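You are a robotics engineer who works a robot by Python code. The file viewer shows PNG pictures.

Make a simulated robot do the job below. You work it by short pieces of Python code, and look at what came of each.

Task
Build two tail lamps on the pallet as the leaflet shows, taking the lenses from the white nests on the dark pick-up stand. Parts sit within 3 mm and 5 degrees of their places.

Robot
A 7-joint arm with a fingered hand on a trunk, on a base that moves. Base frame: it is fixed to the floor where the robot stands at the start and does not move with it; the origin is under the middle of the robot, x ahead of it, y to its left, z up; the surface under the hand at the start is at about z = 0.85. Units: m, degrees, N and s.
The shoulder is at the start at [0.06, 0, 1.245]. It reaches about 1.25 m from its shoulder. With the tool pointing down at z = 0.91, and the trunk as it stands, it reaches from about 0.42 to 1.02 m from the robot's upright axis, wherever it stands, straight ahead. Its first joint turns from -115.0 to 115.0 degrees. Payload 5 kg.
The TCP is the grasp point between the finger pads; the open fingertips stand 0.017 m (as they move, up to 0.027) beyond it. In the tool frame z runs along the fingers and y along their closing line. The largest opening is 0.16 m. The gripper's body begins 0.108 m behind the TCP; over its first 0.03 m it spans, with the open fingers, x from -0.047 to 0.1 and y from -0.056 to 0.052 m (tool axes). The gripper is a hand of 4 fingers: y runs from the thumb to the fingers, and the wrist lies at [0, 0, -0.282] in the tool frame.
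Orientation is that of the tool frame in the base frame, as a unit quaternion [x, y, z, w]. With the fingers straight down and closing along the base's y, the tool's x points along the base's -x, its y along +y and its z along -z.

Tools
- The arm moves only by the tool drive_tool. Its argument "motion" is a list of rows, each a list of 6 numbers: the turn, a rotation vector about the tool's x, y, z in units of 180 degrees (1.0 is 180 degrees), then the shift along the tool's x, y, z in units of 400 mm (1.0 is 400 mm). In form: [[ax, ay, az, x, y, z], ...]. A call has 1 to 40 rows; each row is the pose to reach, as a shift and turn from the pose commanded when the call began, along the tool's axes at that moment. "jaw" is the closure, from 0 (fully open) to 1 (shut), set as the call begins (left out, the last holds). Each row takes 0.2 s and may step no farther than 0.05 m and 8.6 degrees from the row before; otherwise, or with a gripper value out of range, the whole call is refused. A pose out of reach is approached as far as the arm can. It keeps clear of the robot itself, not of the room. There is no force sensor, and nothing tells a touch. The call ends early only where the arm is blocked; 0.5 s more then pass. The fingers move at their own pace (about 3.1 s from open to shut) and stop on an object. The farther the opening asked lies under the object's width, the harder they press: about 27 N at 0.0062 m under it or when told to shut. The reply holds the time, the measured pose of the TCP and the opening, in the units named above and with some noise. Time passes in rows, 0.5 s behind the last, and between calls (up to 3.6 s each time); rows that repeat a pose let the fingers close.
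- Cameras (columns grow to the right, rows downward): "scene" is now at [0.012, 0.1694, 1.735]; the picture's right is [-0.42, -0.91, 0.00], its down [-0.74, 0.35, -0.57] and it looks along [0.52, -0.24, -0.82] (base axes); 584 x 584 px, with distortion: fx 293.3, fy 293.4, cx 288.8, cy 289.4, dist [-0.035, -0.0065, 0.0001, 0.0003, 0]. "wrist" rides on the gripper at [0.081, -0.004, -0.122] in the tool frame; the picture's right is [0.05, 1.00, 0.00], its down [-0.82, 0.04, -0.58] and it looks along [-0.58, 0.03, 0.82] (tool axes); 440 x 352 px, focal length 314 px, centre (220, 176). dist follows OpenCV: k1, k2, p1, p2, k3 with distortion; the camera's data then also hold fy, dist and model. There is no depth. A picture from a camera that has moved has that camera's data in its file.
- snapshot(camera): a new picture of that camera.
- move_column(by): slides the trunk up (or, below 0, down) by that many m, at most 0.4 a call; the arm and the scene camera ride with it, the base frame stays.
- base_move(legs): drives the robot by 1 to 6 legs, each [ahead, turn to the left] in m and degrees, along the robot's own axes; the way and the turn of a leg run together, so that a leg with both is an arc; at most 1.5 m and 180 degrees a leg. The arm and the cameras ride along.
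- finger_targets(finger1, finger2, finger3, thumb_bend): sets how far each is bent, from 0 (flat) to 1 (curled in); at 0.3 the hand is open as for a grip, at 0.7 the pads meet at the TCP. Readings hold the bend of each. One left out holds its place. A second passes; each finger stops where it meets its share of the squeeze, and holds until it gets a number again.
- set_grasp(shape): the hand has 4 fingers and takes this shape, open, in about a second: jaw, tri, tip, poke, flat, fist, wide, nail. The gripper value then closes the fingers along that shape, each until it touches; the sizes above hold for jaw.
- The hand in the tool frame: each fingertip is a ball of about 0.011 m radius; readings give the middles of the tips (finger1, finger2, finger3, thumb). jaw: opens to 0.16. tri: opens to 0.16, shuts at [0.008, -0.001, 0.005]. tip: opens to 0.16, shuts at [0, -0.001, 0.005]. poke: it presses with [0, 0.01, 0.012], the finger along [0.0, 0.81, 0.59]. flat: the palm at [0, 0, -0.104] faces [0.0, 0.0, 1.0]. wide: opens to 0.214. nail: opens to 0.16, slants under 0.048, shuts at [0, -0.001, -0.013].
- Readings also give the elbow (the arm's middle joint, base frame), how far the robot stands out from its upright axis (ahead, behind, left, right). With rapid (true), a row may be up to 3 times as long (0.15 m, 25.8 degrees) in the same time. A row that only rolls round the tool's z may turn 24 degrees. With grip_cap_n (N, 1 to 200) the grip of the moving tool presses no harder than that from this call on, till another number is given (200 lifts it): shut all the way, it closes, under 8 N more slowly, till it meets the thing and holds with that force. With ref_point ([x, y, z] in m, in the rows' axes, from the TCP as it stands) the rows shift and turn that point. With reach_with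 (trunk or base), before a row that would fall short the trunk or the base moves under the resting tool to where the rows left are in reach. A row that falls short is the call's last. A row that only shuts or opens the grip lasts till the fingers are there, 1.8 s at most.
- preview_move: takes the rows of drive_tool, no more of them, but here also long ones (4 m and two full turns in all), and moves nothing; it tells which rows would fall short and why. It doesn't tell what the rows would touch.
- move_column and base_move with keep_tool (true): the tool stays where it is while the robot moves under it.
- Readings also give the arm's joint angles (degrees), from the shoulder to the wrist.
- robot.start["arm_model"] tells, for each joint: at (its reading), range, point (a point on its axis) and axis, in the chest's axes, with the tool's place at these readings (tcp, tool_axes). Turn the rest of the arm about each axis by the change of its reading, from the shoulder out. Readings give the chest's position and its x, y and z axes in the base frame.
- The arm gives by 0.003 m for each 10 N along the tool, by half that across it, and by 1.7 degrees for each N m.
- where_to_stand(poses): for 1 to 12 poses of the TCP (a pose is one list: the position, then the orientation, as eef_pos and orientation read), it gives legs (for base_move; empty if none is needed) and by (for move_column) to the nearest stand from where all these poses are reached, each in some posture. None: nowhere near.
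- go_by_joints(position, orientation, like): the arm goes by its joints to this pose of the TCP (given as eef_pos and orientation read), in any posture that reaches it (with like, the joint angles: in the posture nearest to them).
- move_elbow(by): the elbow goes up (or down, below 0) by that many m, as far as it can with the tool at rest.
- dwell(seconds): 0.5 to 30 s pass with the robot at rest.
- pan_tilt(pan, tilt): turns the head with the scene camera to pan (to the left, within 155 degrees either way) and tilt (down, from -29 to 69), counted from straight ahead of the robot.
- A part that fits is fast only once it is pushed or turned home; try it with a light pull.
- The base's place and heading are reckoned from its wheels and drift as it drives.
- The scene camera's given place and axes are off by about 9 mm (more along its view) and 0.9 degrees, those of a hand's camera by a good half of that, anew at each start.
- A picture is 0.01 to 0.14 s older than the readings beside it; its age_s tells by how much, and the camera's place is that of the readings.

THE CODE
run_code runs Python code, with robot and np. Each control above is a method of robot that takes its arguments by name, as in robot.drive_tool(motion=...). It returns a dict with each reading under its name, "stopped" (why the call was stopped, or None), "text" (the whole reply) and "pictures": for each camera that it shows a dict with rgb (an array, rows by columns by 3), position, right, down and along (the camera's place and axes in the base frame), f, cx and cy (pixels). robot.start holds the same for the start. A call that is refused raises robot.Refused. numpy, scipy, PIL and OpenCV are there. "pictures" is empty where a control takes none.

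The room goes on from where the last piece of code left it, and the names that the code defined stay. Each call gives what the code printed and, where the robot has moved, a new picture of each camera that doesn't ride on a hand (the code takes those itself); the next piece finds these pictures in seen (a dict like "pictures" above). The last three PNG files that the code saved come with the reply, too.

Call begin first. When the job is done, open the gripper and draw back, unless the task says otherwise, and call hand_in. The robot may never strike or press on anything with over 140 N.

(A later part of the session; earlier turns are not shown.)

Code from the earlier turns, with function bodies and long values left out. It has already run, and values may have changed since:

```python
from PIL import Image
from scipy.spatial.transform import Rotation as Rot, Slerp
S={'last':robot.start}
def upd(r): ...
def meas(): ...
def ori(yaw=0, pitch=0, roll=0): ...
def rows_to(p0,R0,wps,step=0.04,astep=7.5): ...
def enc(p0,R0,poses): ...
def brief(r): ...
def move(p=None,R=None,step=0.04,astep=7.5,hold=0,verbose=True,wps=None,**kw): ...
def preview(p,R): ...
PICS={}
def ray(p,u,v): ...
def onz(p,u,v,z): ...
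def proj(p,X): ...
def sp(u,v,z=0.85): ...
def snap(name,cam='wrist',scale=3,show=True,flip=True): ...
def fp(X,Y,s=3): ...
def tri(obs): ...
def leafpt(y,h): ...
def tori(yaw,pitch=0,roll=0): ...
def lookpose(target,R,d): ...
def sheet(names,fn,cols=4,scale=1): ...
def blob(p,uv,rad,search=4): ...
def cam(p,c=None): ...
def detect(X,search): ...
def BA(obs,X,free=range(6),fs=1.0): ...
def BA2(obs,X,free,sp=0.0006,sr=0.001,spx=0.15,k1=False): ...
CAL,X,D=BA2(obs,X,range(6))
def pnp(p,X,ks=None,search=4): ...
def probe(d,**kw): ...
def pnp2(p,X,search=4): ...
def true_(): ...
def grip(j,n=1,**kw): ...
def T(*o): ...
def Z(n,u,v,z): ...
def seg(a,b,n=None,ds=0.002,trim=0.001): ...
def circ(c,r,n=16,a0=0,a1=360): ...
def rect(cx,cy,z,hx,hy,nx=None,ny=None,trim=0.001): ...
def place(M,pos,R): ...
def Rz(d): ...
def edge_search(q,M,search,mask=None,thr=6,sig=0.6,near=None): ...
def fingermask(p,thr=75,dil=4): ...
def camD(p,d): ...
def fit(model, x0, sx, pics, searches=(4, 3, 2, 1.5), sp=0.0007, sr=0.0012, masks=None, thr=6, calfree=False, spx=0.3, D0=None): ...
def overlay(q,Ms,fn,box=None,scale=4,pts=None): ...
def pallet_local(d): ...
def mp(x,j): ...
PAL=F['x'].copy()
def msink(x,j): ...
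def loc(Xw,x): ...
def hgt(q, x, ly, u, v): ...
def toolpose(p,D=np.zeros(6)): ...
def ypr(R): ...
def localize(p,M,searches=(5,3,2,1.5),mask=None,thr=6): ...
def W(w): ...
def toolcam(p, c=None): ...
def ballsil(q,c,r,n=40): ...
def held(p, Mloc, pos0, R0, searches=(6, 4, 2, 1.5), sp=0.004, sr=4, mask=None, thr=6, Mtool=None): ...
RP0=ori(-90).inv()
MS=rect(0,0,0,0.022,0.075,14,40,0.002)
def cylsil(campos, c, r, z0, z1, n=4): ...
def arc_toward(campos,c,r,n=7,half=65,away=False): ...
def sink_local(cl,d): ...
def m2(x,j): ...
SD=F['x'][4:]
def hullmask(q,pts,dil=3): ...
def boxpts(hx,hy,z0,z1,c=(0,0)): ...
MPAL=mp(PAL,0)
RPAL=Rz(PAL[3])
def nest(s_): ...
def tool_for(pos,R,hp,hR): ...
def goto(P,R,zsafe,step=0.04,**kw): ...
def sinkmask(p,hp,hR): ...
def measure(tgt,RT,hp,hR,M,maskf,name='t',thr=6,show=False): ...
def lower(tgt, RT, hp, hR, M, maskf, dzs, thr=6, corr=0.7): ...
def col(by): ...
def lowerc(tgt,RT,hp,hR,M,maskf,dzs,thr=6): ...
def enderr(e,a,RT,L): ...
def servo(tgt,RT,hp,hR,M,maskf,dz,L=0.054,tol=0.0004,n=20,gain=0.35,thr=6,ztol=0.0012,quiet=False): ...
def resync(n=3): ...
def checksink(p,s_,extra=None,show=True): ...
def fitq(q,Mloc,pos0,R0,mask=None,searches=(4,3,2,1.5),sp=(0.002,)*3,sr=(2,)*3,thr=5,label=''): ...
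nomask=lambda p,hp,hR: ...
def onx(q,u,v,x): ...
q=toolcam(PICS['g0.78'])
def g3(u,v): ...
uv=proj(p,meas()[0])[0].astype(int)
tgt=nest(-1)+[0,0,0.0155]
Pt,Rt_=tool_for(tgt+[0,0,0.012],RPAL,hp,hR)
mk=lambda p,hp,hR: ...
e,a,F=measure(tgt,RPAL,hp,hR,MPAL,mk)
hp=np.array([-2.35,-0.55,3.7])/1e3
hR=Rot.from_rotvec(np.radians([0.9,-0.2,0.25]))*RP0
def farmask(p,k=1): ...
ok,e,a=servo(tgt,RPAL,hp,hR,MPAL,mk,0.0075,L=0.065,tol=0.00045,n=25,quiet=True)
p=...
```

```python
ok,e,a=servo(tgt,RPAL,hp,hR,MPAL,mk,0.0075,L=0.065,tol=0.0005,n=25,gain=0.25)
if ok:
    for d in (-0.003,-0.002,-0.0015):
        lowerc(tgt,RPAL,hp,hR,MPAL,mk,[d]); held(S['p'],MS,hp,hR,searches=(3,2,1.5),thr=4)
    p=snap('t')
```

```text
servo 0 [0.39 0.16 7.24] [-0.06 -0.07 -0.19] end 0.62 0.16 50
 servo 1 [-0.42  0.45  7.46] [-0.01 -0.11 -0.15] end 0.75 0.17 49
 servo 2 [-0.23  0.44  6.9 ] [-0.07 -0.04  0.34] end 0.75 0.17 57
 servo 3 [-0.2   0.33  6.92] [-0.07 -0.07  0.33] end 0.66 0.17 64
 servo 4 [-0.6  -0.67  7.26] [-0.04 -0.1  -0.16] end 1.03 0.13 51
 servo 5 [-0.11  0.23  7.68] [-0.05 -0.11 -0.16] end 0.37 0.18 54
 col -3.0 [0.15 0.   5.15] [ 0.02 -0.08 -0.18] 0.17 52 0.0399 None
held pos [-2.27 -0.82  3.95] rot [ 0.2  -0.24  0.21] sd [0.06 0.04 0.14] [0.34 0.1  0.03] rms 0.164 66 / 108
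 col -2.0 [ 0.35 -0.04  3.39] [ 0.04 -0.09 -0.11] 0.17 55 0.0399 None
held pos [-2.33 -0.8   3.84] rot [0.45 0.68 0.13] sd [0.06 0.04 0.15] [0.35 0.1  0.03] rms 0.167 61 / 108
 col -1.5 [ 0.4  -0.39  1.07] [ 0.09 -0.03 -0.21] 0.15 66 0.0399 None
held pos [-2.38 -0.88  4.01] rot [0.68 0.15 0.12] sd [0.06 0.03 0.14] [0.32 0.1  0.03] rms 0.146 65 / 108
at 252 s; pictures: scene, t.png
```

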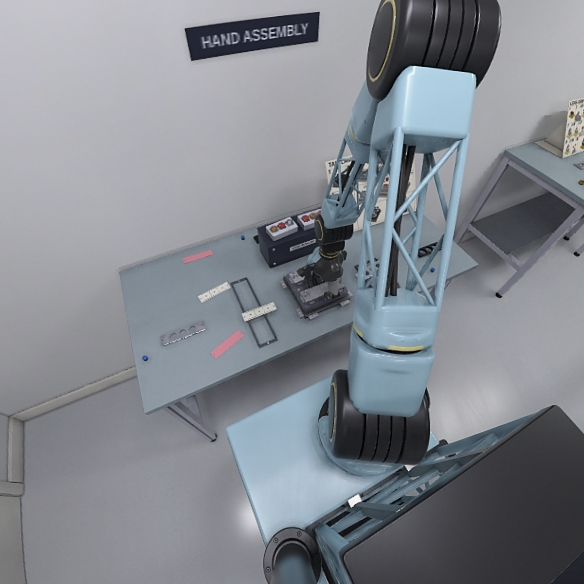

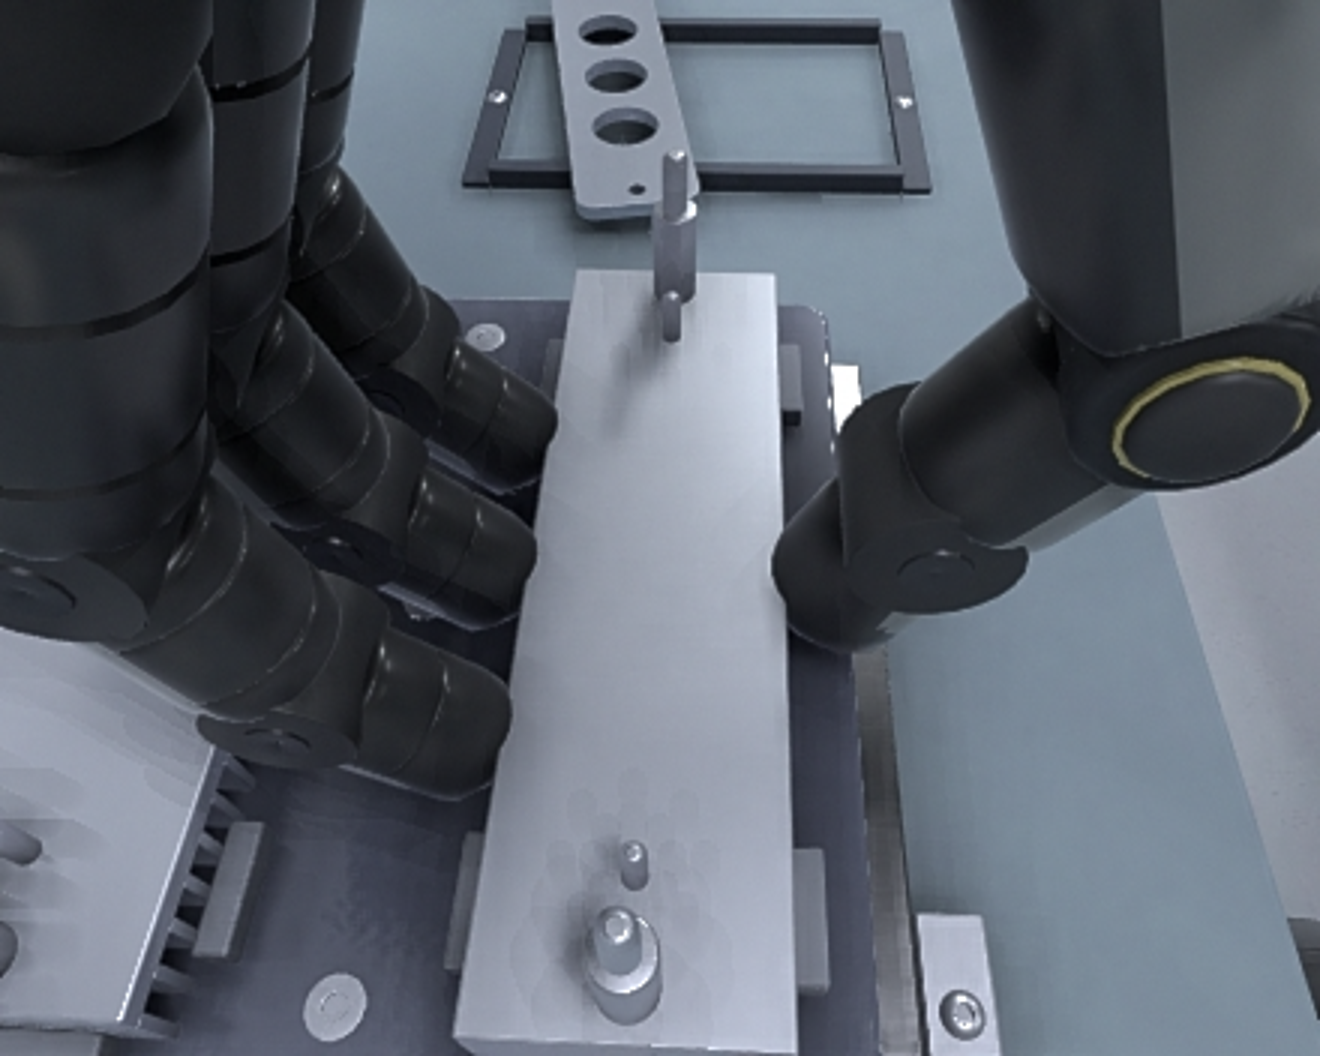

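```python
lowerc(tgt,RPAL,hp,hR,MPAL,mk,[-0.0013])
r=grip(W(0.056),6); print(r['width'])
col(0.017); move(S['cmd'][0]+[0,0,0.04],step=0.015); grip(0,2)
S['sinks']=[1,-1]
C=np.array([0.543,-0.19,0.905])
for i,(y,pi,d) in enumerate([(-90,-5,0.25),(-90,-28,0.24),(-20,-10,0.25)]):
    R=ori(y,pi); P=lookpose(C,R,d); move(P,R,hold=2); p=snap(f'k{i}',show=i!=1)
    q=checksink(p,1)
    for k in (1,-1):
        c=nest(k)+[0,0,.0155]
        fitq(q,sink_local(RPAL.inv().apply(q['position']-c),SD),c,RPAL,label=str(k))
```

```text
col -1.3 [ 0.3  -0.23  0.34] [-0.09 -0.06 -0.18] 0.17 56 0.0399 None
0.0559
t=257.3 pos=[0.4999, -0.1873, 0.9713] yaw/pitch/roll=[-90.3, -0.1, 1.1] w=0.0559 stopped=None j=[33.1, 28.0, 11.1, 131.6, -13.5, 20.4, -10.3] err mm [ 0.5 -1.1  0.4]
t=260.6 pos=[0.5402, -0.1378, 0.9933] yaw/pitch/roll=[-89.7, -4.9, 0.2] w=0.1599 stopped=None j=[33.6, 28.1, 17.6, 127.0, -7.6, 27.7, -11.3] err mm [ 0.7 -3.7  1.1]
1 dpos [-0.02  0.04  0.33] drot [ 0.25 -0.05 -0.07] rms 0.122 151 / 162
-1 dpos [ 0.18 -0.26 -0.11] drot [-0.   -0.69 -0.12] rms 0.134 161 / 162
t=261.9 pos=[0.5395, -0.1745, 0.9996] yaw/pitch/roll=[-89.9, -28.0, 0.2] w=0.1599 stopped=None j=[56.6, 37.8, 29.4, 118.0, 9.5, 43.0, -38.3] err mm [-0.3 -0.6  2.4]
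1 dpos [0.08 0.33 0.07] drot [-0.2   0.23 -0.25] rms 0.134 155 / 162
-1 dpos [0.15 0.32 0.18] drot [-0.31 -1.96 -0.09] rms 0.148 160 / 162
t=264.5 pos=[0.4958, -0.1791, 0.997] yaw/pitch/roll=[-20.0, -10.0, -0.0] w=0.1599 stopped=None j=[48.4, 31.8, 31.2, 124.9, -25.0, 40.3, -68.8] err mm [-0.8 -2.3  0.2]
1 dpos [0.13 0.27 0.17] drot [0.35 0.57 0.03] rms 0.11 156 / 162
-1 dpos [ 0.3   0.14 -0.02] drot [ 0.04 -0.01 -0.19] rms 0.104 158 / 162
at 265 s; pictures: scene, k0.png, k2.png
```

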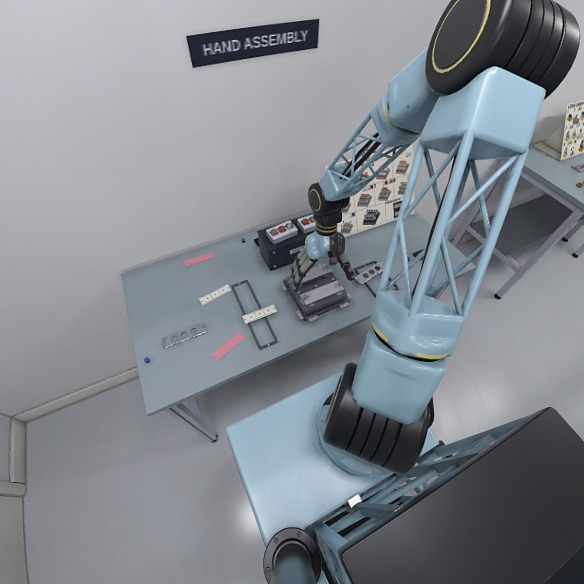

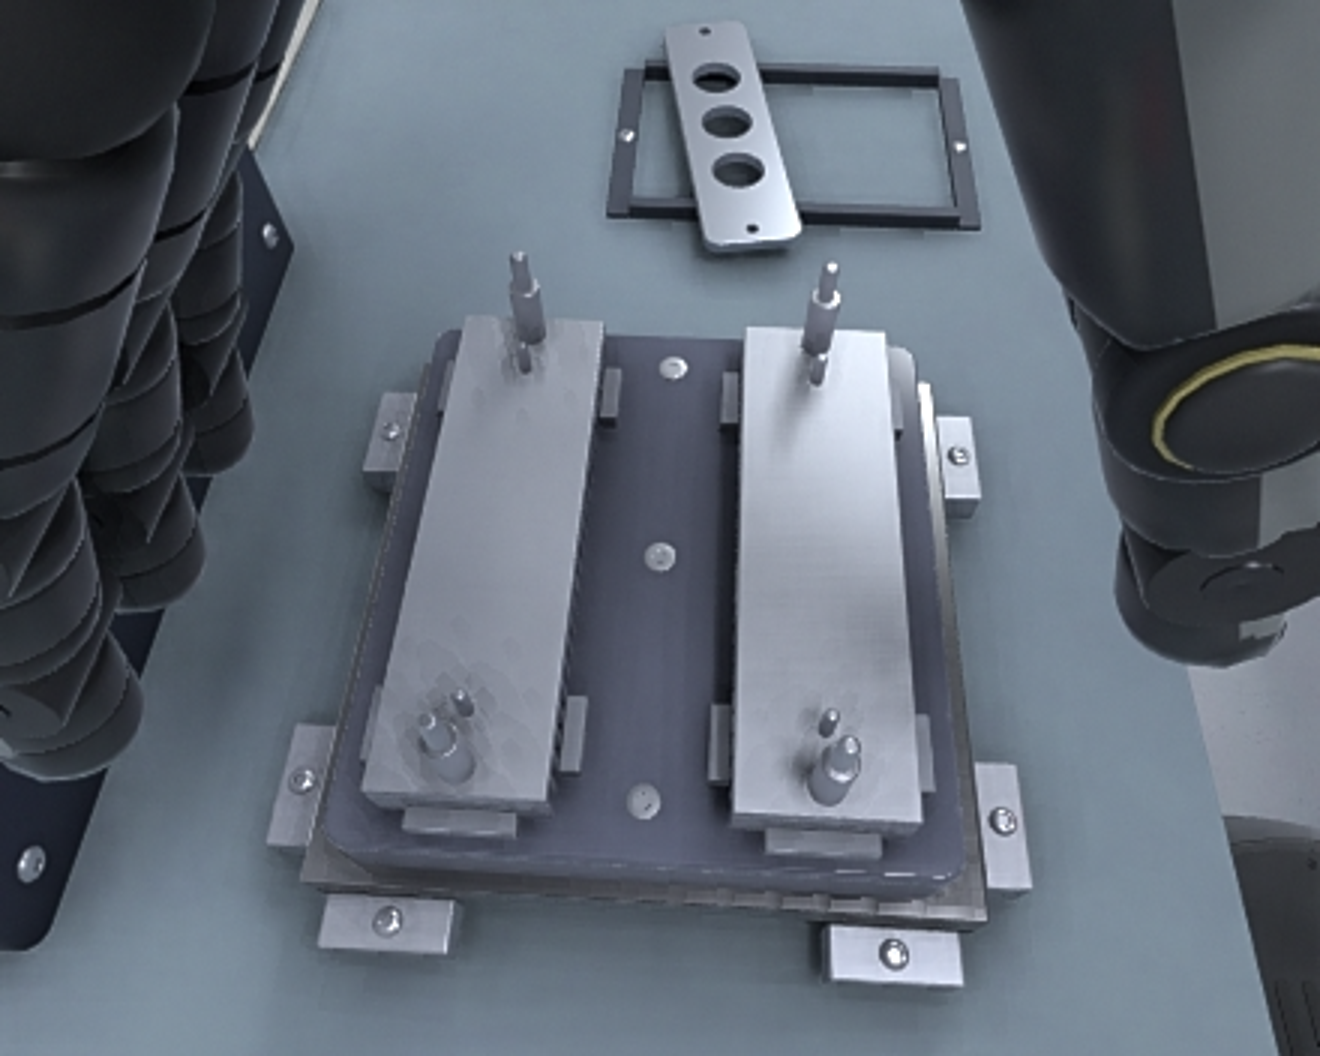

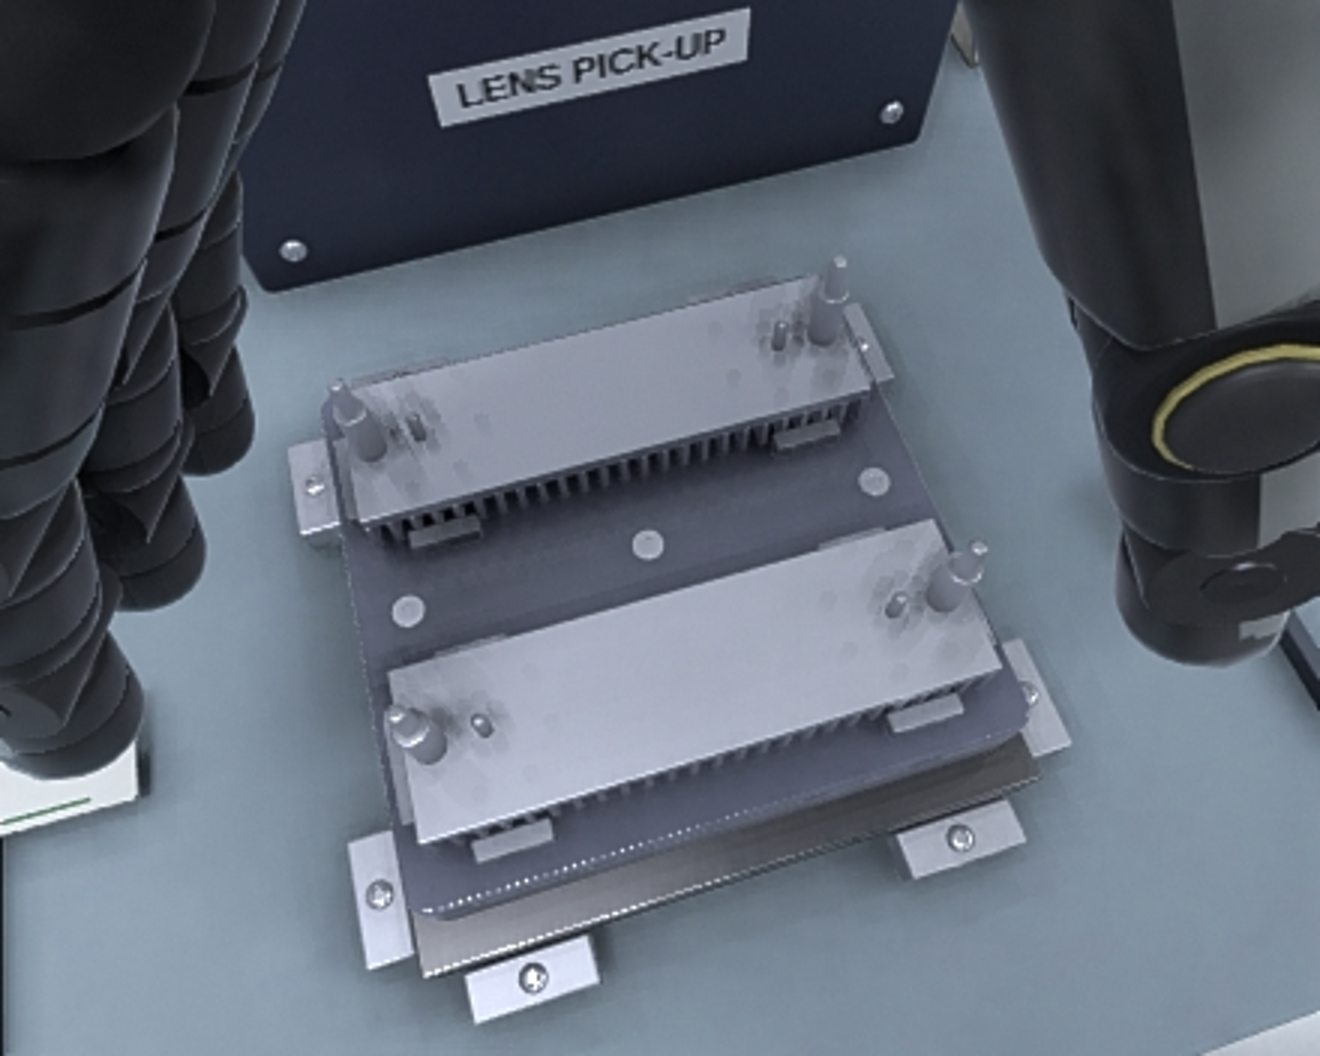

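```python
SK={1:(nest(1)+np.array([0.06,0.2,15.7])/1e3,Rz(PAL[3]-0.1)),-1:(nest(-1)+np.array([0.2,0.07,15.6])/1e3,Rz(PAL[3]-0.13))}
def prev(wps):
    p0,R0=S['cmd']; return robot.preview_move(motion=enc(p0,R0,[(np.array(p,float),R) for p,R in wps]))['text']
print(prev([([.5,0,1.0],ori(0)),([.48,.17,.95],ori(60)),([.48,.17,.9],ori(110)),([.478,.171,.852],ori(110)),([.48,.17,.98],ori(110)),([.585,-.19,.98],ori(90)),([.585,-.19,.912],ori(90))]))
print(prev([([.5,0,1.0],ori(-90)),([.48,.17,.95],ori(-170)),([.48,.17,.9],ori(110)),([.478,.171,.852],ori(110)),([.48,.17,.98],ori(110)),([.585,-.19,.98],ori(90)),([.585,-.19,.912],ori(90))]))
print(prev([([.5,0,1.0],ori(-90)),([.585,-.19,.98],ori(-180)),([.585,-.19,.98],ori(90)),([.585,-.19,.912],ori(90))]))
```

```text
every row is in reach
fingertips at the last pose, as now bent (base frame): [[0.494, -0.221, 0.906], [0.494, -0.191, 0.905], [0.494, -0.161, 0.906], [0.678, -0.191, 0.908]]
every row is in reach
fingertips at the last pose, as now bent (base frame): [[0.494, -0.221, 0.906], [0.494, -0.191, 0.905], [0.494, -0.161, 0.906], [0.678, -0.191, 0.908]]
every row is in reach
fingertips at the last pose, as now bent (base frame): [[0.494, -0.221, 0.906], [0.494, -0.191, 0.905], [0.494, -0.161, 0.906], [0.678, -0.191, 0.908]]
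at 265 s; pictures: scene
```

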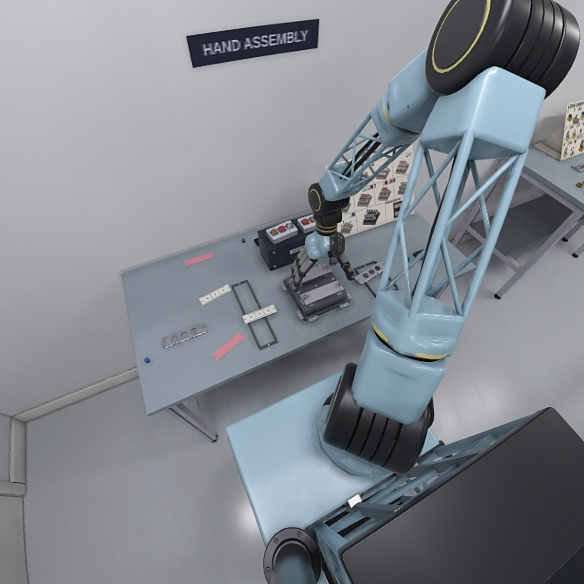

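```python
def plate(hx,hy,py,pr,nx=10,ny=36,trim=0.003): return np.vstack([rect(0,0,0,hx,hy,nx,ny,trim),circ((0,py,0),pr,14),circ((0,-py,0),pr,14)])
def from2(a,b):
    a,b=np.array(a),np.array(b); v=a-b
    if v[1]<0: v=-v
    return [*((a+b)/2),np.degrees(np.arctan2(-v[0],v[1]))]
mpl=lambda x,j: place(plate(*x[4:]),x[:3],Rz(x[3]))
F=fit(mpl,from2(X['p1'],X['p2'])+[.016,.06,.054,.0022],[.002,.002,.002,1,.002,.002,.001,.001],[PICS[n] for n in('c0','c3','c4','c5','c7','c8','sv4','c13')],searches=(4,3,2,1.5))
print(np.round(F['x'],4),F['rms']); PADA=F['x'].copy()
F=fit(mpl,from2(X['b2h1'],X['b2h2'])+[.017,.06,.054,.0022],[.002,.002,.002,1,.002,.002,.001,.001],[PICS[n] for n in('c0','c2','c3','c4','c10','c11','sv4','c12')],searches=(4,3,2,1.5))
print(np.round(F['x'],4),F['rms']); PCB2=F['x'].copy()
F=fit(mpl,from2(X['b1h1'],X['b1h2'])+[.017,.06,.054,.0022],[.002,.002,.002,1,.002,.002,.001,.001],[PICS[n] for n in('c0','c2','c6','sv4','c13','sv6')],searches=(4,3,2,1.5))
print(np.round(F['x'],4),F['rms']); PCB1=F['x'].copy()
def turn(yaw0,yaw1,P0,P1,**kw):
    n=int(abs(yaw1-yaw0)//60)+1
    return move(wps=[(np.array(P0)+(np.array(P1)-P0)*i/n,ori(yaw0+(yaw1-yaw0)*i/n)) for i in range(1,n+1)],hold=1,**kw)
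move([0.52,-0.1,1.03],ori(-20))
turn(-20,-270+PADA[3],[0.52,-0.1,1.03],[PADA[0],PADA[1],0.96])
```

```text
[4.7760e-01 1.7070e-01 8.5130e-01 1.8945e+01 1.4800e-02 5.8800e-02
 5.4100e-02 2.3000e-03] 0.05939131872299217
[ 0.5424  0.0317  0.8593 -1.4601  0.0166  0.059   0.054   0.002 ] 0.07098403725161571
[6.9610e-01 1.4670e-01 8.5170e-01 8.3625e+00 1.6600e-02 5.8900e-02
 5.4000e-02 2.0000e-03] 0.07683976241239497
t=265.6 pos=[0.517, -0.102, 1.0289] yaw/pitch/roll=[-20.0, -0.1, -0.2] w=0.1599 stopped=None j=[40.6, 23.6, 32.4, 131.6, -25.2, 30.8, -58.4] err mm [-3.  -2.  -1.1]
t=272.3 pos=[0.4766, 0.1725, 0.9584] yaw/pitch/roll=[109.0, -0.0, 0.0] w=0.1599 stopped=None j=[-45.2, 30.3, -25.9, 134.7, 36.8, 21.6, 148.7] err mm [-1.   1.8 -1.6]
at 272 s; pictures: scene
```

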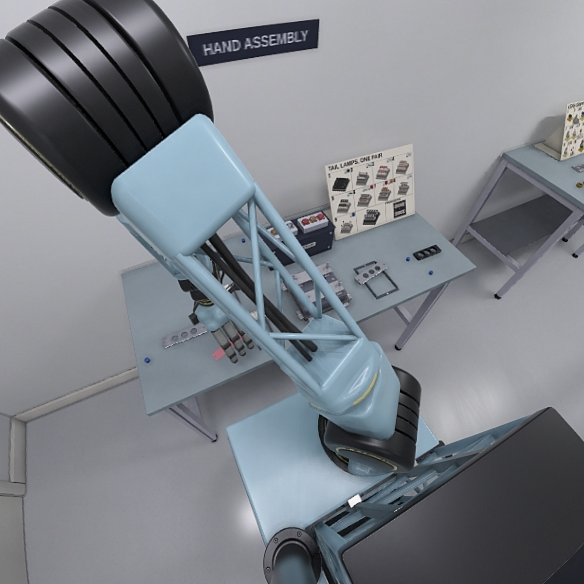

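```python
upd(robot.set_grasp(shape='nail'))
r=grip(W(0.040),10); print(r['width'],r['fingertips'])
MPAD=plate(0.0148,0.0588,0.054,0.0023); MPCB=plate(0.0166,0.059,0.054,0.002)
RA=Rz(PADA[3]+180); MA=place(MPAD,PADA[:3],RA)
hp0=np.array([0,-0.001,0.0])
Pg,Rg=tool_for(PADA[:3],RA,hp0,RP0)
move(Pg+[0,0,0.02],Rg,step=0.02)
servo(PADA[:3],RA,hp0,RP0,MA,nomask,0.012,tol=0.0008,quiet=True)
p=snap('t'); print(S['last']['fingertips'])
```

```text
0.0399 [[0.0294, 0.1255, -0.0151], [0.0, 0.0304, -0.0126], [-0.0304, 0.1251, -0.0147], [0.0006, -0.0324, -0.0138]]
t=279.5 pos=[0.4756, 0.1722, 0.8691] yaw/pitch/roll=[109.0, 0.2, -0.0] w=0.0398 stopped=None j=[-32.8, 40.0, -11.5, 133.5, 46.4, 10.2, 138.8] err mm [-1.   1.8 -2.2]
 servo 0 [-0.68  0.2  19.29] [-0.05 -0.04  0.18] end 0.86 0.1 120
 servo 6 [ 0.15 -0.36 12.31] [0.   0.05 0.2 ] end 0.44 0.09 120
[[0.0294, 0.1255, -0.0151], [0.0, 0.0304, -0.0126], [-0.0304, 0.1251, -0.0147], [0.0006, -0.0324, -0.0138]]
at 282 s; pictures: scene, t.png
```

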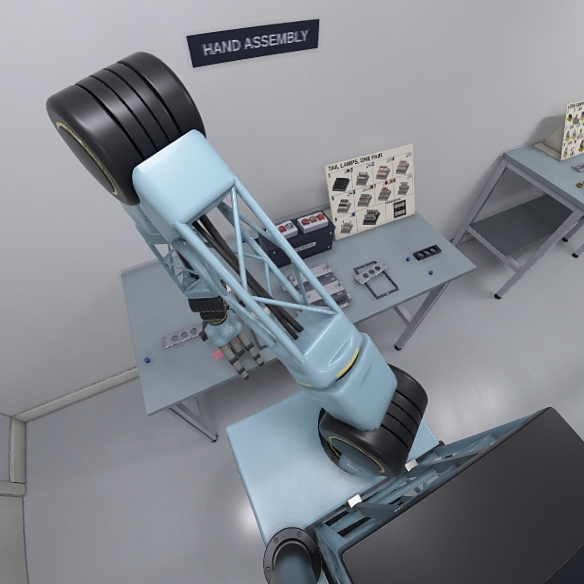

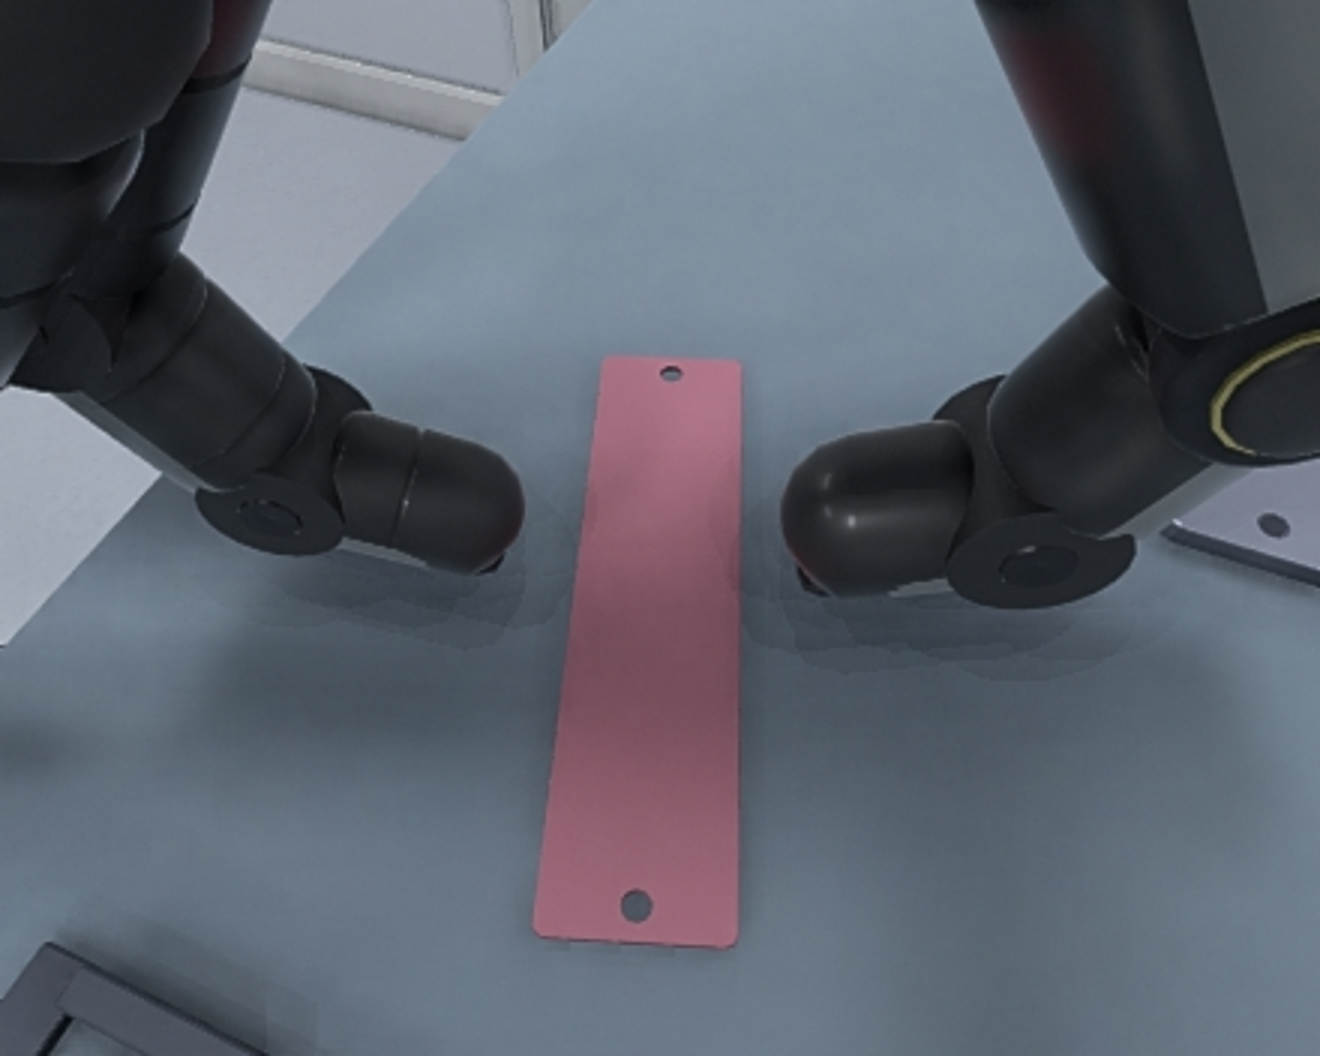

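```python
def touchdown(tgt,RT,hp,hR,M,maskf,step=0.001,n=10,lag=0.0012,thr=6):
    e0,a,F=measure(tgt,RT,hp,hR,M,maskf,thr=thr); tot=0
    for i in range(n):
        r=move(S['cmd'][0]-[0,0,step],step=0.003,verbose=False); tot+=step
        e,a,F=measure(tgt,RT,hp,hR,M,maskf,thr=thr); l=e[2]-(e0[2]-tot)
        print(' down',round(tot*1e3,1),np.round(e*1e3,2),np.round(np.degrees(a),2),'lag',round(l*1e3,2),np.array(r['fingertips'])[[1,3],1:].ravel())
        if l>lag: break
    return e
lower(PADA[:3],RA,hp0,RP0,MA,nomask,[-0.007])
e=touchdown(PADA[:3],RA,hp0,RP0,MA,nomask,lag=0.0016)
p=snap('t')
```

```text
lower -7.0 [0.42 1.02 4.07] [ 0.07 -0.05  0.09] 0.1 120 0.0398 None
 down 1.0 [ 1.02 -0.1   3.97] [0.01 0.01 0.12] lag 0.93 [ 0.0304 -0.0126 -0.0324 -0.0138]
 down 2.0 [0.21 0.38 1.87] [ 0.03 -0.07  0.09] lag -0.17 [ 0.0304 -0.0126 -0.0324 -0.0138]
 down 3.0 [1.09 0.11 0.68] [0.08 0.01 0.12] lag -0.36 [ 0.0304 -0.0126 -0.0324 -0.0138]
 down 4.0 [ 1.04  0.34 -0.52] [0.13 0.03 0.1 ] lag -0.56 [ 0.0304 -0.0126 -0.0324 -0.0138]
 down 5.0 [ 1.13  0.36 -0.4 ] [ 0.1  -0.    0.12] lag 0.56 [ 0.0304 -0.0126 -0.0324 -0.0138]
 down 6.0 [ 1.33  0.53 -1.8 ] [ 0.08 -0.09  0.15] lag 0.15 [ 0.0304 -0.0126 -0.0324 -0.0138]
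 down 7.0 [ 0.83 -0.16 -2.59] [ 0.06 -0.01  0.13] lag 0.36 [ 0.0304 -0.0126 -0.0324 -0.0138]
 down 8.0 [ 0.79 -0.15 -2.79] [ 0.06 -0.02  0.09] lag 1.16 [ 0.0304 -0.0126 -0.0324 -0.0138]
 down 9.0 [ 0.75 -0.24 -2.71] [ 0.05 -0.06  0.13] lag 2.25 [ 0.0304 -0.0126 -0.0324 -0.0138]
at 287 s; pictures: scene, t.png
```

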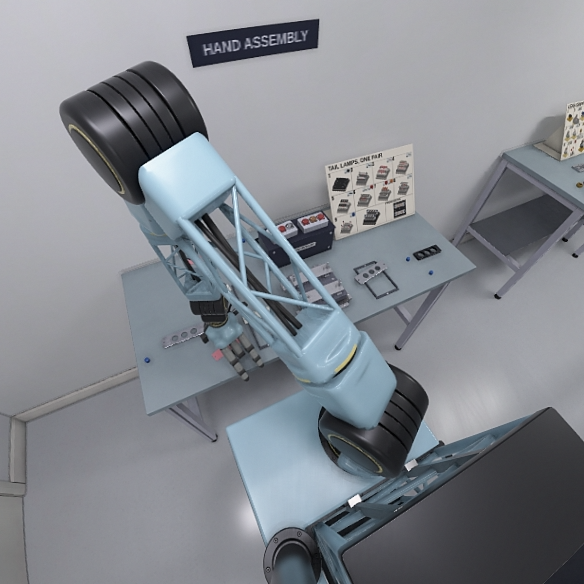

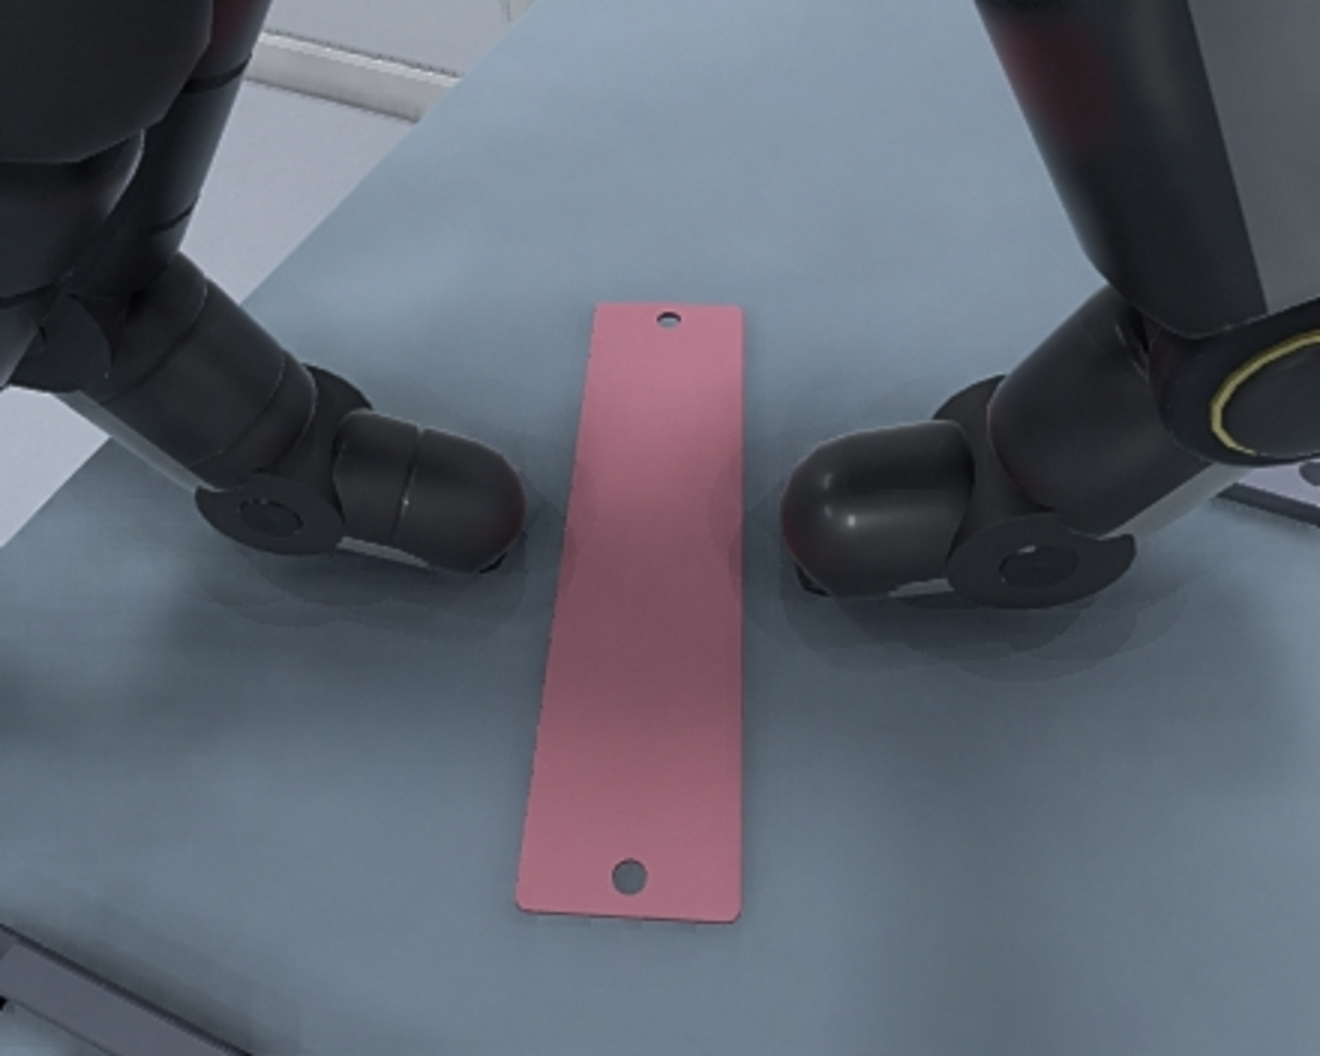

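```python
r=grip(1.0,10,grip_cap_n=5); print(r['width'],r['fingertips'],r['time_s'])
r=grip(1.0,5); print(r['width'],r['fingertips'],r['time_s'])
p=snap('h3')
move(S['cmd'][0]+[0,0,0.024],step=0.008); print(S['last']['fingertips'])
p=snap('h4'); hp,hR=held(p,MPAD,[0,-0.001,-0.004],RP0)
```

```text
0.0207 [[0.03, 0.1172, -0.0085], [0.0, 0.0204, -0.0111], [-0.0295, 0.1083, -0.0019], [-0.0003, -0.0253, -0.0139]] 289.2
0.0207 [[0.0301, 0.1167, -0.0087], [0.0, 0.0204, -0.0111], [-0.03, 0.1084, -0.0015], [-0.0003, -0.0253, -0.0139]] 290.3
t=291.4 pos=[0.4771, 0.1702, 0.8707] yaw/pitch/roll=[109.1, -0.1, -0.1] w=0.0202 stopped=None j=[-32.6, 40.1, -11.6, 133.4, 46.9, 10.3, 138.1] err mm [-1.1 -1.1 -0.3]
[[0.0305, 0.1096, -0.0022], [0.0, 0.0204, -0.0111], [-0.0297, 0.1059, 0.0001], [0.0, -0.0267, -0.0127]]
held pos [-0.42 -2.1  -3.17] rot [-0.41  0.48 -0.07] sd [0.08 0.03 0.19] [0.55 0.13 0.03] rms 0.111 91 / 120
at 291 s; pictures: scene, h3.png, h4.png
```

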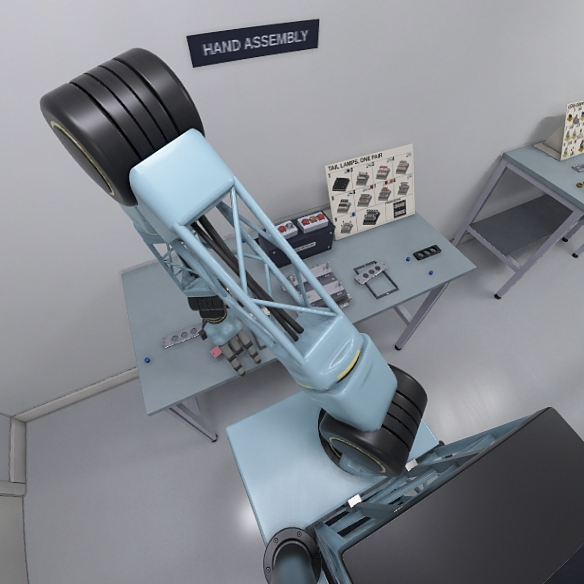

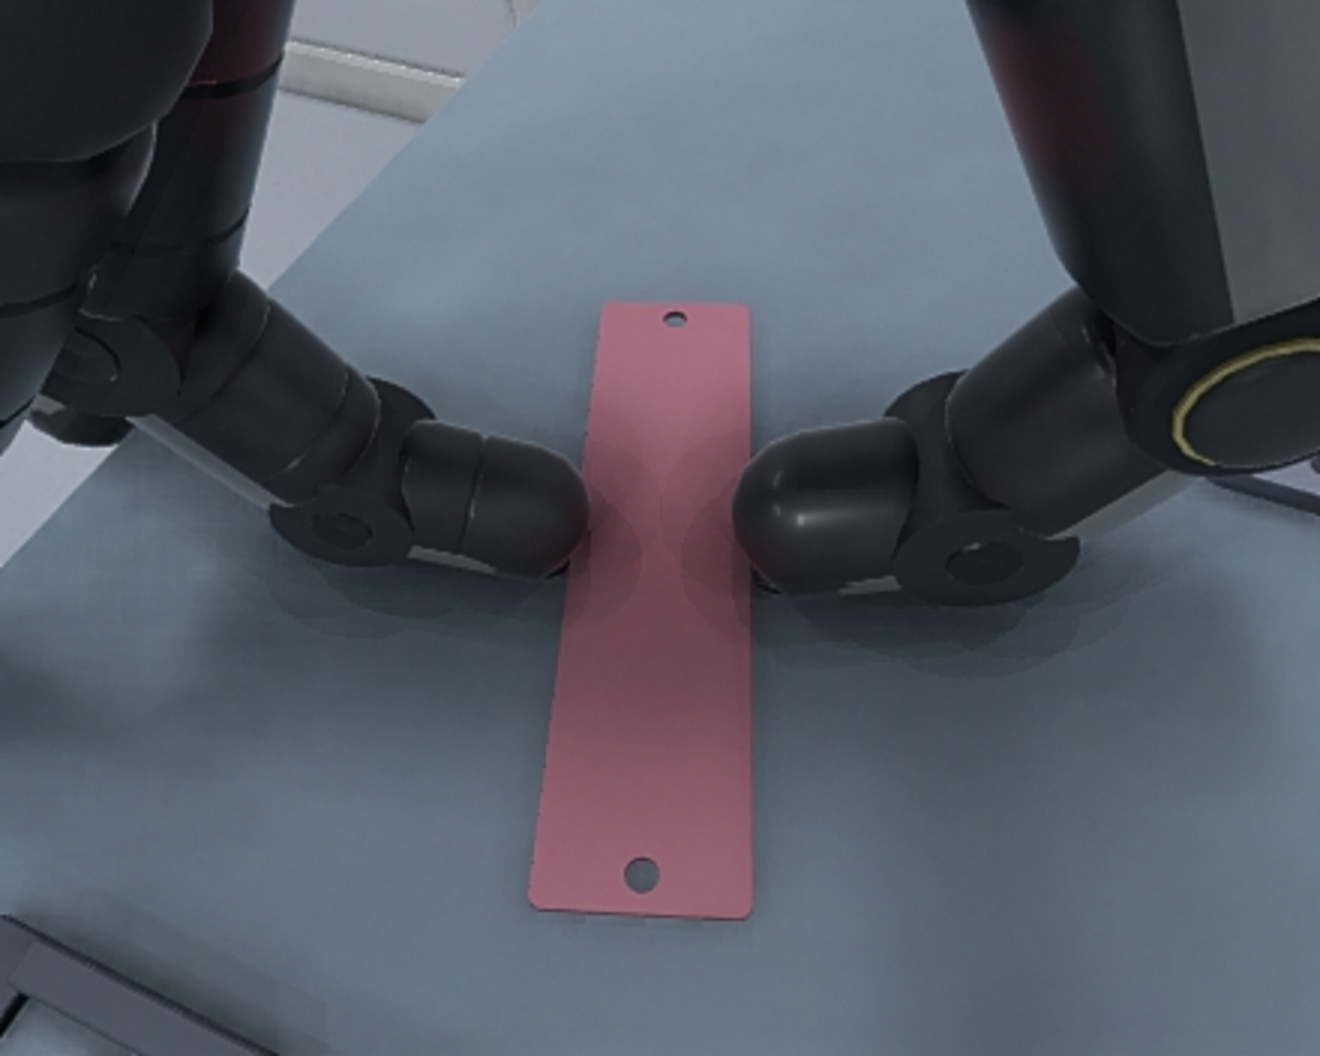

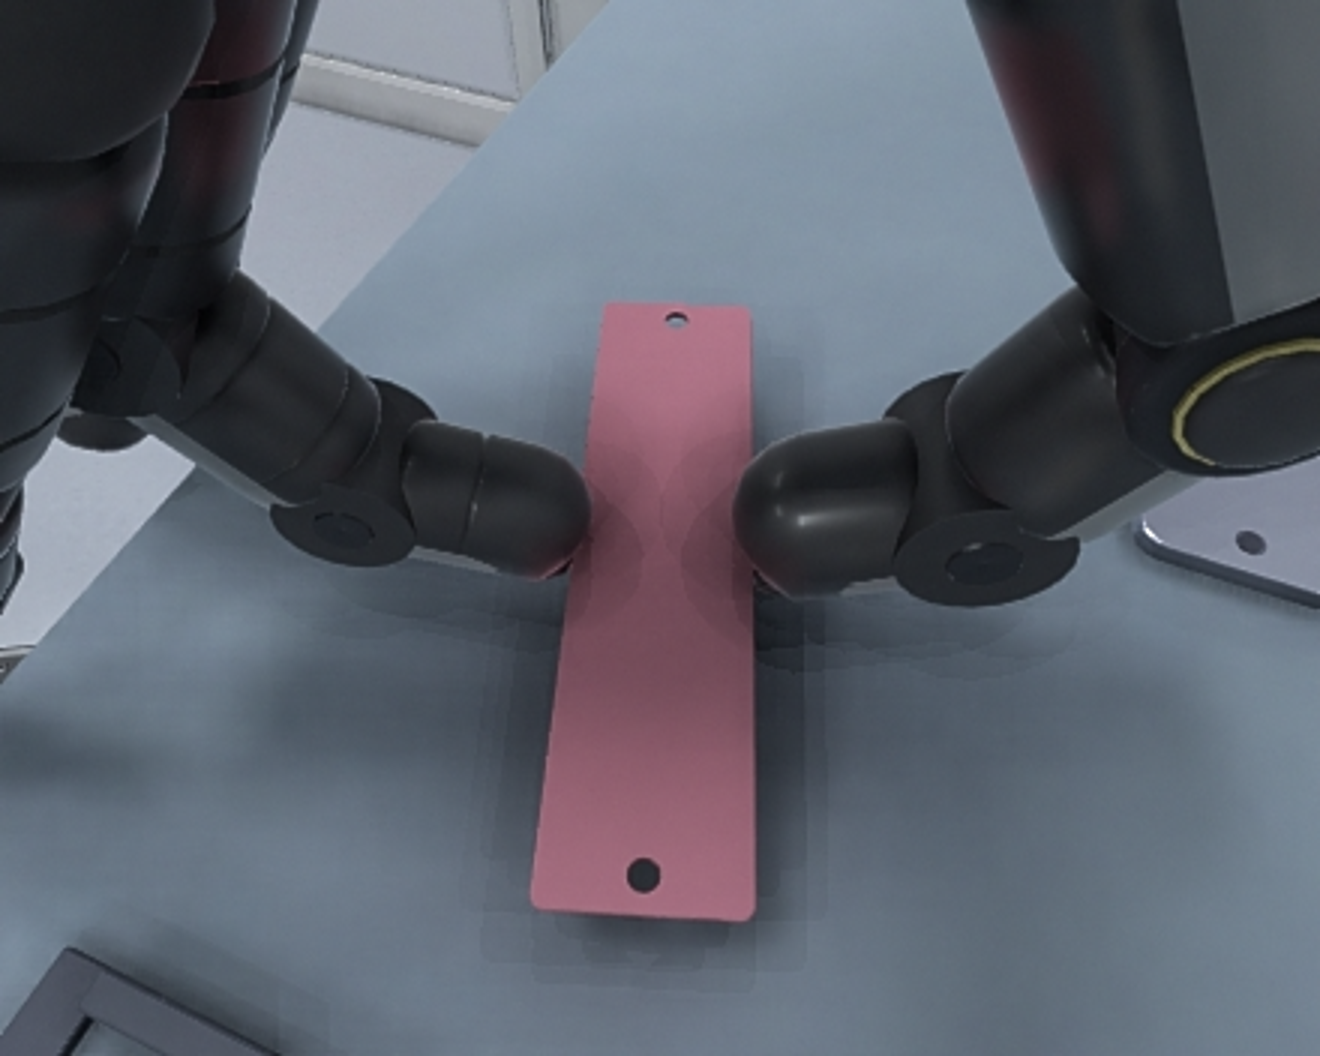

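```python
move(S['cmd'][0]-[0,0,0.008],step=0.008)
r=upd(robot.dwell(seconds=2)); print(r['fingertips'],r['bend'])
r=upd(robot.finger_targets(finger1=0.0,finger3=0.0)); print(r['text'])
r=upd(robot.dwell(seconds=2)); print(r['fingertips'],r['bend'])
p=snap('h5'); hp,hR=held(p,MPAD,hp,hR)
```

```text
t=292.1 pos=[0.4778, 0.1721, 0.8612] yaw/pitch/roll=[109.1, -0.1, -0.1] w=0.0202 stopped=None j=[-31.9, 41.1, -10.6, 133.0, 47.5, 9.4, 137.7] err mm [-0.4  0.8 -1.8]
[[0.0297, 0.1008, 0.002], [0.0, 0.0204, -0.0111], [-0.0299, 0.1068, -0.0005], [0.0, -0.0267, -0.0127]] [0.22, 0.71, 0.15, 0.54]
time_s: 295.0
eef_pos: [0.478, 0.1722, 0.8614]
orientation: [0.815, -0.58, 0.001, 0.0]
width: 0.1246
shape: fingers
bend: [0.14, 0.71, 0.14, 0.54]
fingertips: [[0.0299, 0.1105, -0.0045], [0.0, 0.0204, -0.0111], [-0.0308, 0.1106, -0.0028], [0.0, -0.0267, -0.0127]]
joint angles: [-31.8, 41.1, -10.5, 133.0, 47.4, 9.3, 137.7]
elbow: [0.3687, 0.1805, 1.5956]
trunk travel left (down, up): [-0.6, 0.39]
robot x, y, heading: [0.0017, -0.0004, 0.2]
stands out: [0.569, 0.31, 0.35, 0.35]
chest position: [0.0014, 0.0008, 1.2462]
chest axes: [[1.0, 0.0, -0.0001], [0.0, 1.0, -0.0002], [0.0001, 0.0002, 1.0]]
head pan, tilt: [-25.0, 55.0]
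[[0.03, 0.1118, -0.0049], [0.0, 0.0204, -0.0111], [-0.0295, 0.1107, -0.0029], [0.0, -0.0267, -0.0127]] [0.13, 0.71, 0.12, 0.54]
held pos [-0.38 -2.12 -3.24] rot [-0.49  0.53 -0.06] sd [0.09 0.03 0.22] [0.55 0.15 0.03] rms 0.099 82 / 120
at 297 s; pictures: scene, h5.png
```

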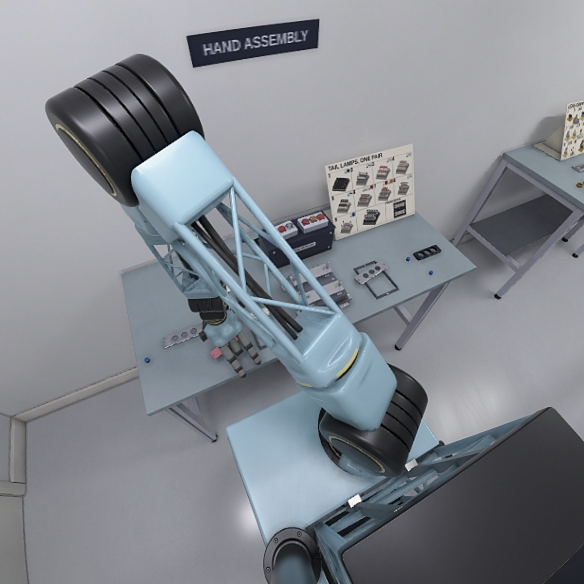

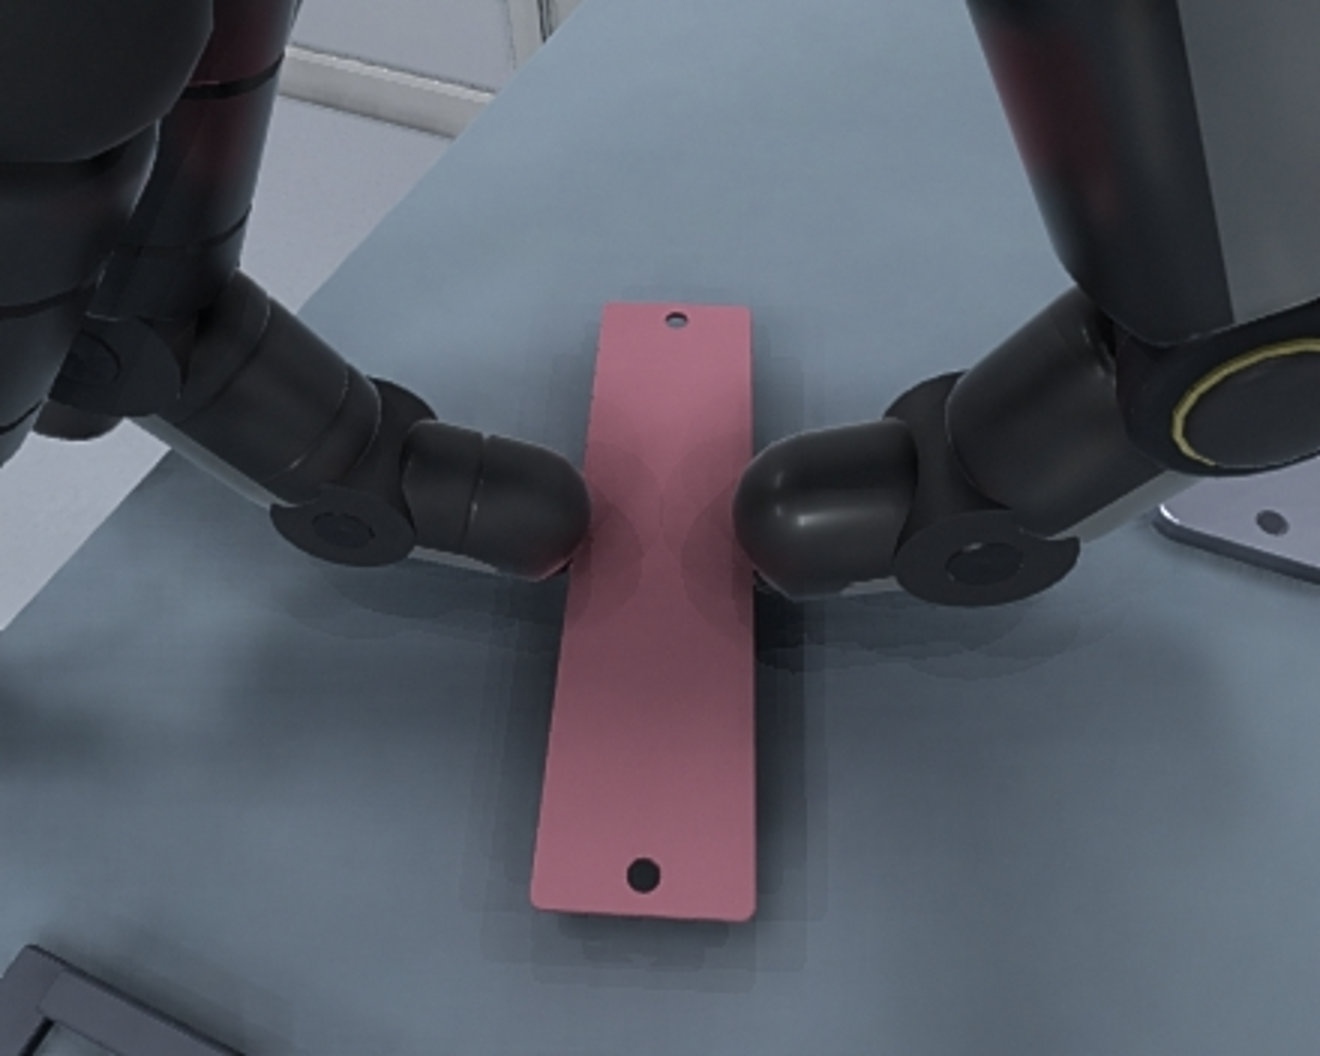

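```python
for i in range(2):
    r=upd(robot.finger_targets(finger1=0.0,finger3=0.0)); print(r['fingertips'],r['bend'])
r=upd(robot.drive_tool(motion=[[0]*6]*5,grip_cap_n=9)); print(r['fingertips'],r['bend'],r['shape'])
r=upd(robot.finger_targets(finger1=0.0,finger3=0.0)); print(r['fingertips'],r['bend'])
r=upd(robot.dwell(seconds=2)); print(r['fingertips'],r['bend'])
p=snap('h5',show=False); hp,hR=held(p,MPAD,hp,hR)
```

```text
[[0.0308, 0.1198, -0.0115], [0.0, 0.0204, -0.0111], [-0.0295, 0.1107, -0.0029], [0.0, -0.0267, -0.0127]] [0.05, 0.71, 0.12, 0.54]
[[0.0305, 0.1266, -0.0159], [0.0, 0.0204, -0.0111], [-0.0295, 0.1107, -0.0029], [0.0, -0.0267, -0.0127]] [0.0, 0.71, 0.12, 0.54]
[[0.0295, 0.1198, -0.0108], [0.0, 0.0204, -0.0111], [-0.0298, 0.1045, 0.0009], [0.0, -0.0267, -0.0127]] [0.04, 0.71, 0.18, 0.54] fingers
[[0.031, 0.1139, -0.0066], [0.0, 0.0204, -0.0111], [-0.0296, 0.105, 0.0001], [0.0, -0.0267, -0.0127]] [0.08, 0.71, 0.17, 0.54]
[[0.0299, 0.1137, -0.0061], [0.0, 0.0204, -0.0111], [-0.03, 0.1058, -0.0002], [0.0, -0.0267, -0.0127]] [0.09, 0.71, 0.17, 0.54]
held pos [-0.39 -2.12 -3.22] rot [-0.42  0.52 -0.05] sd [0.09 0.03 0.22] [0.55 0.15 0.03] rms 0.102 82 / 120
at 303 s; pictures: scene
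```

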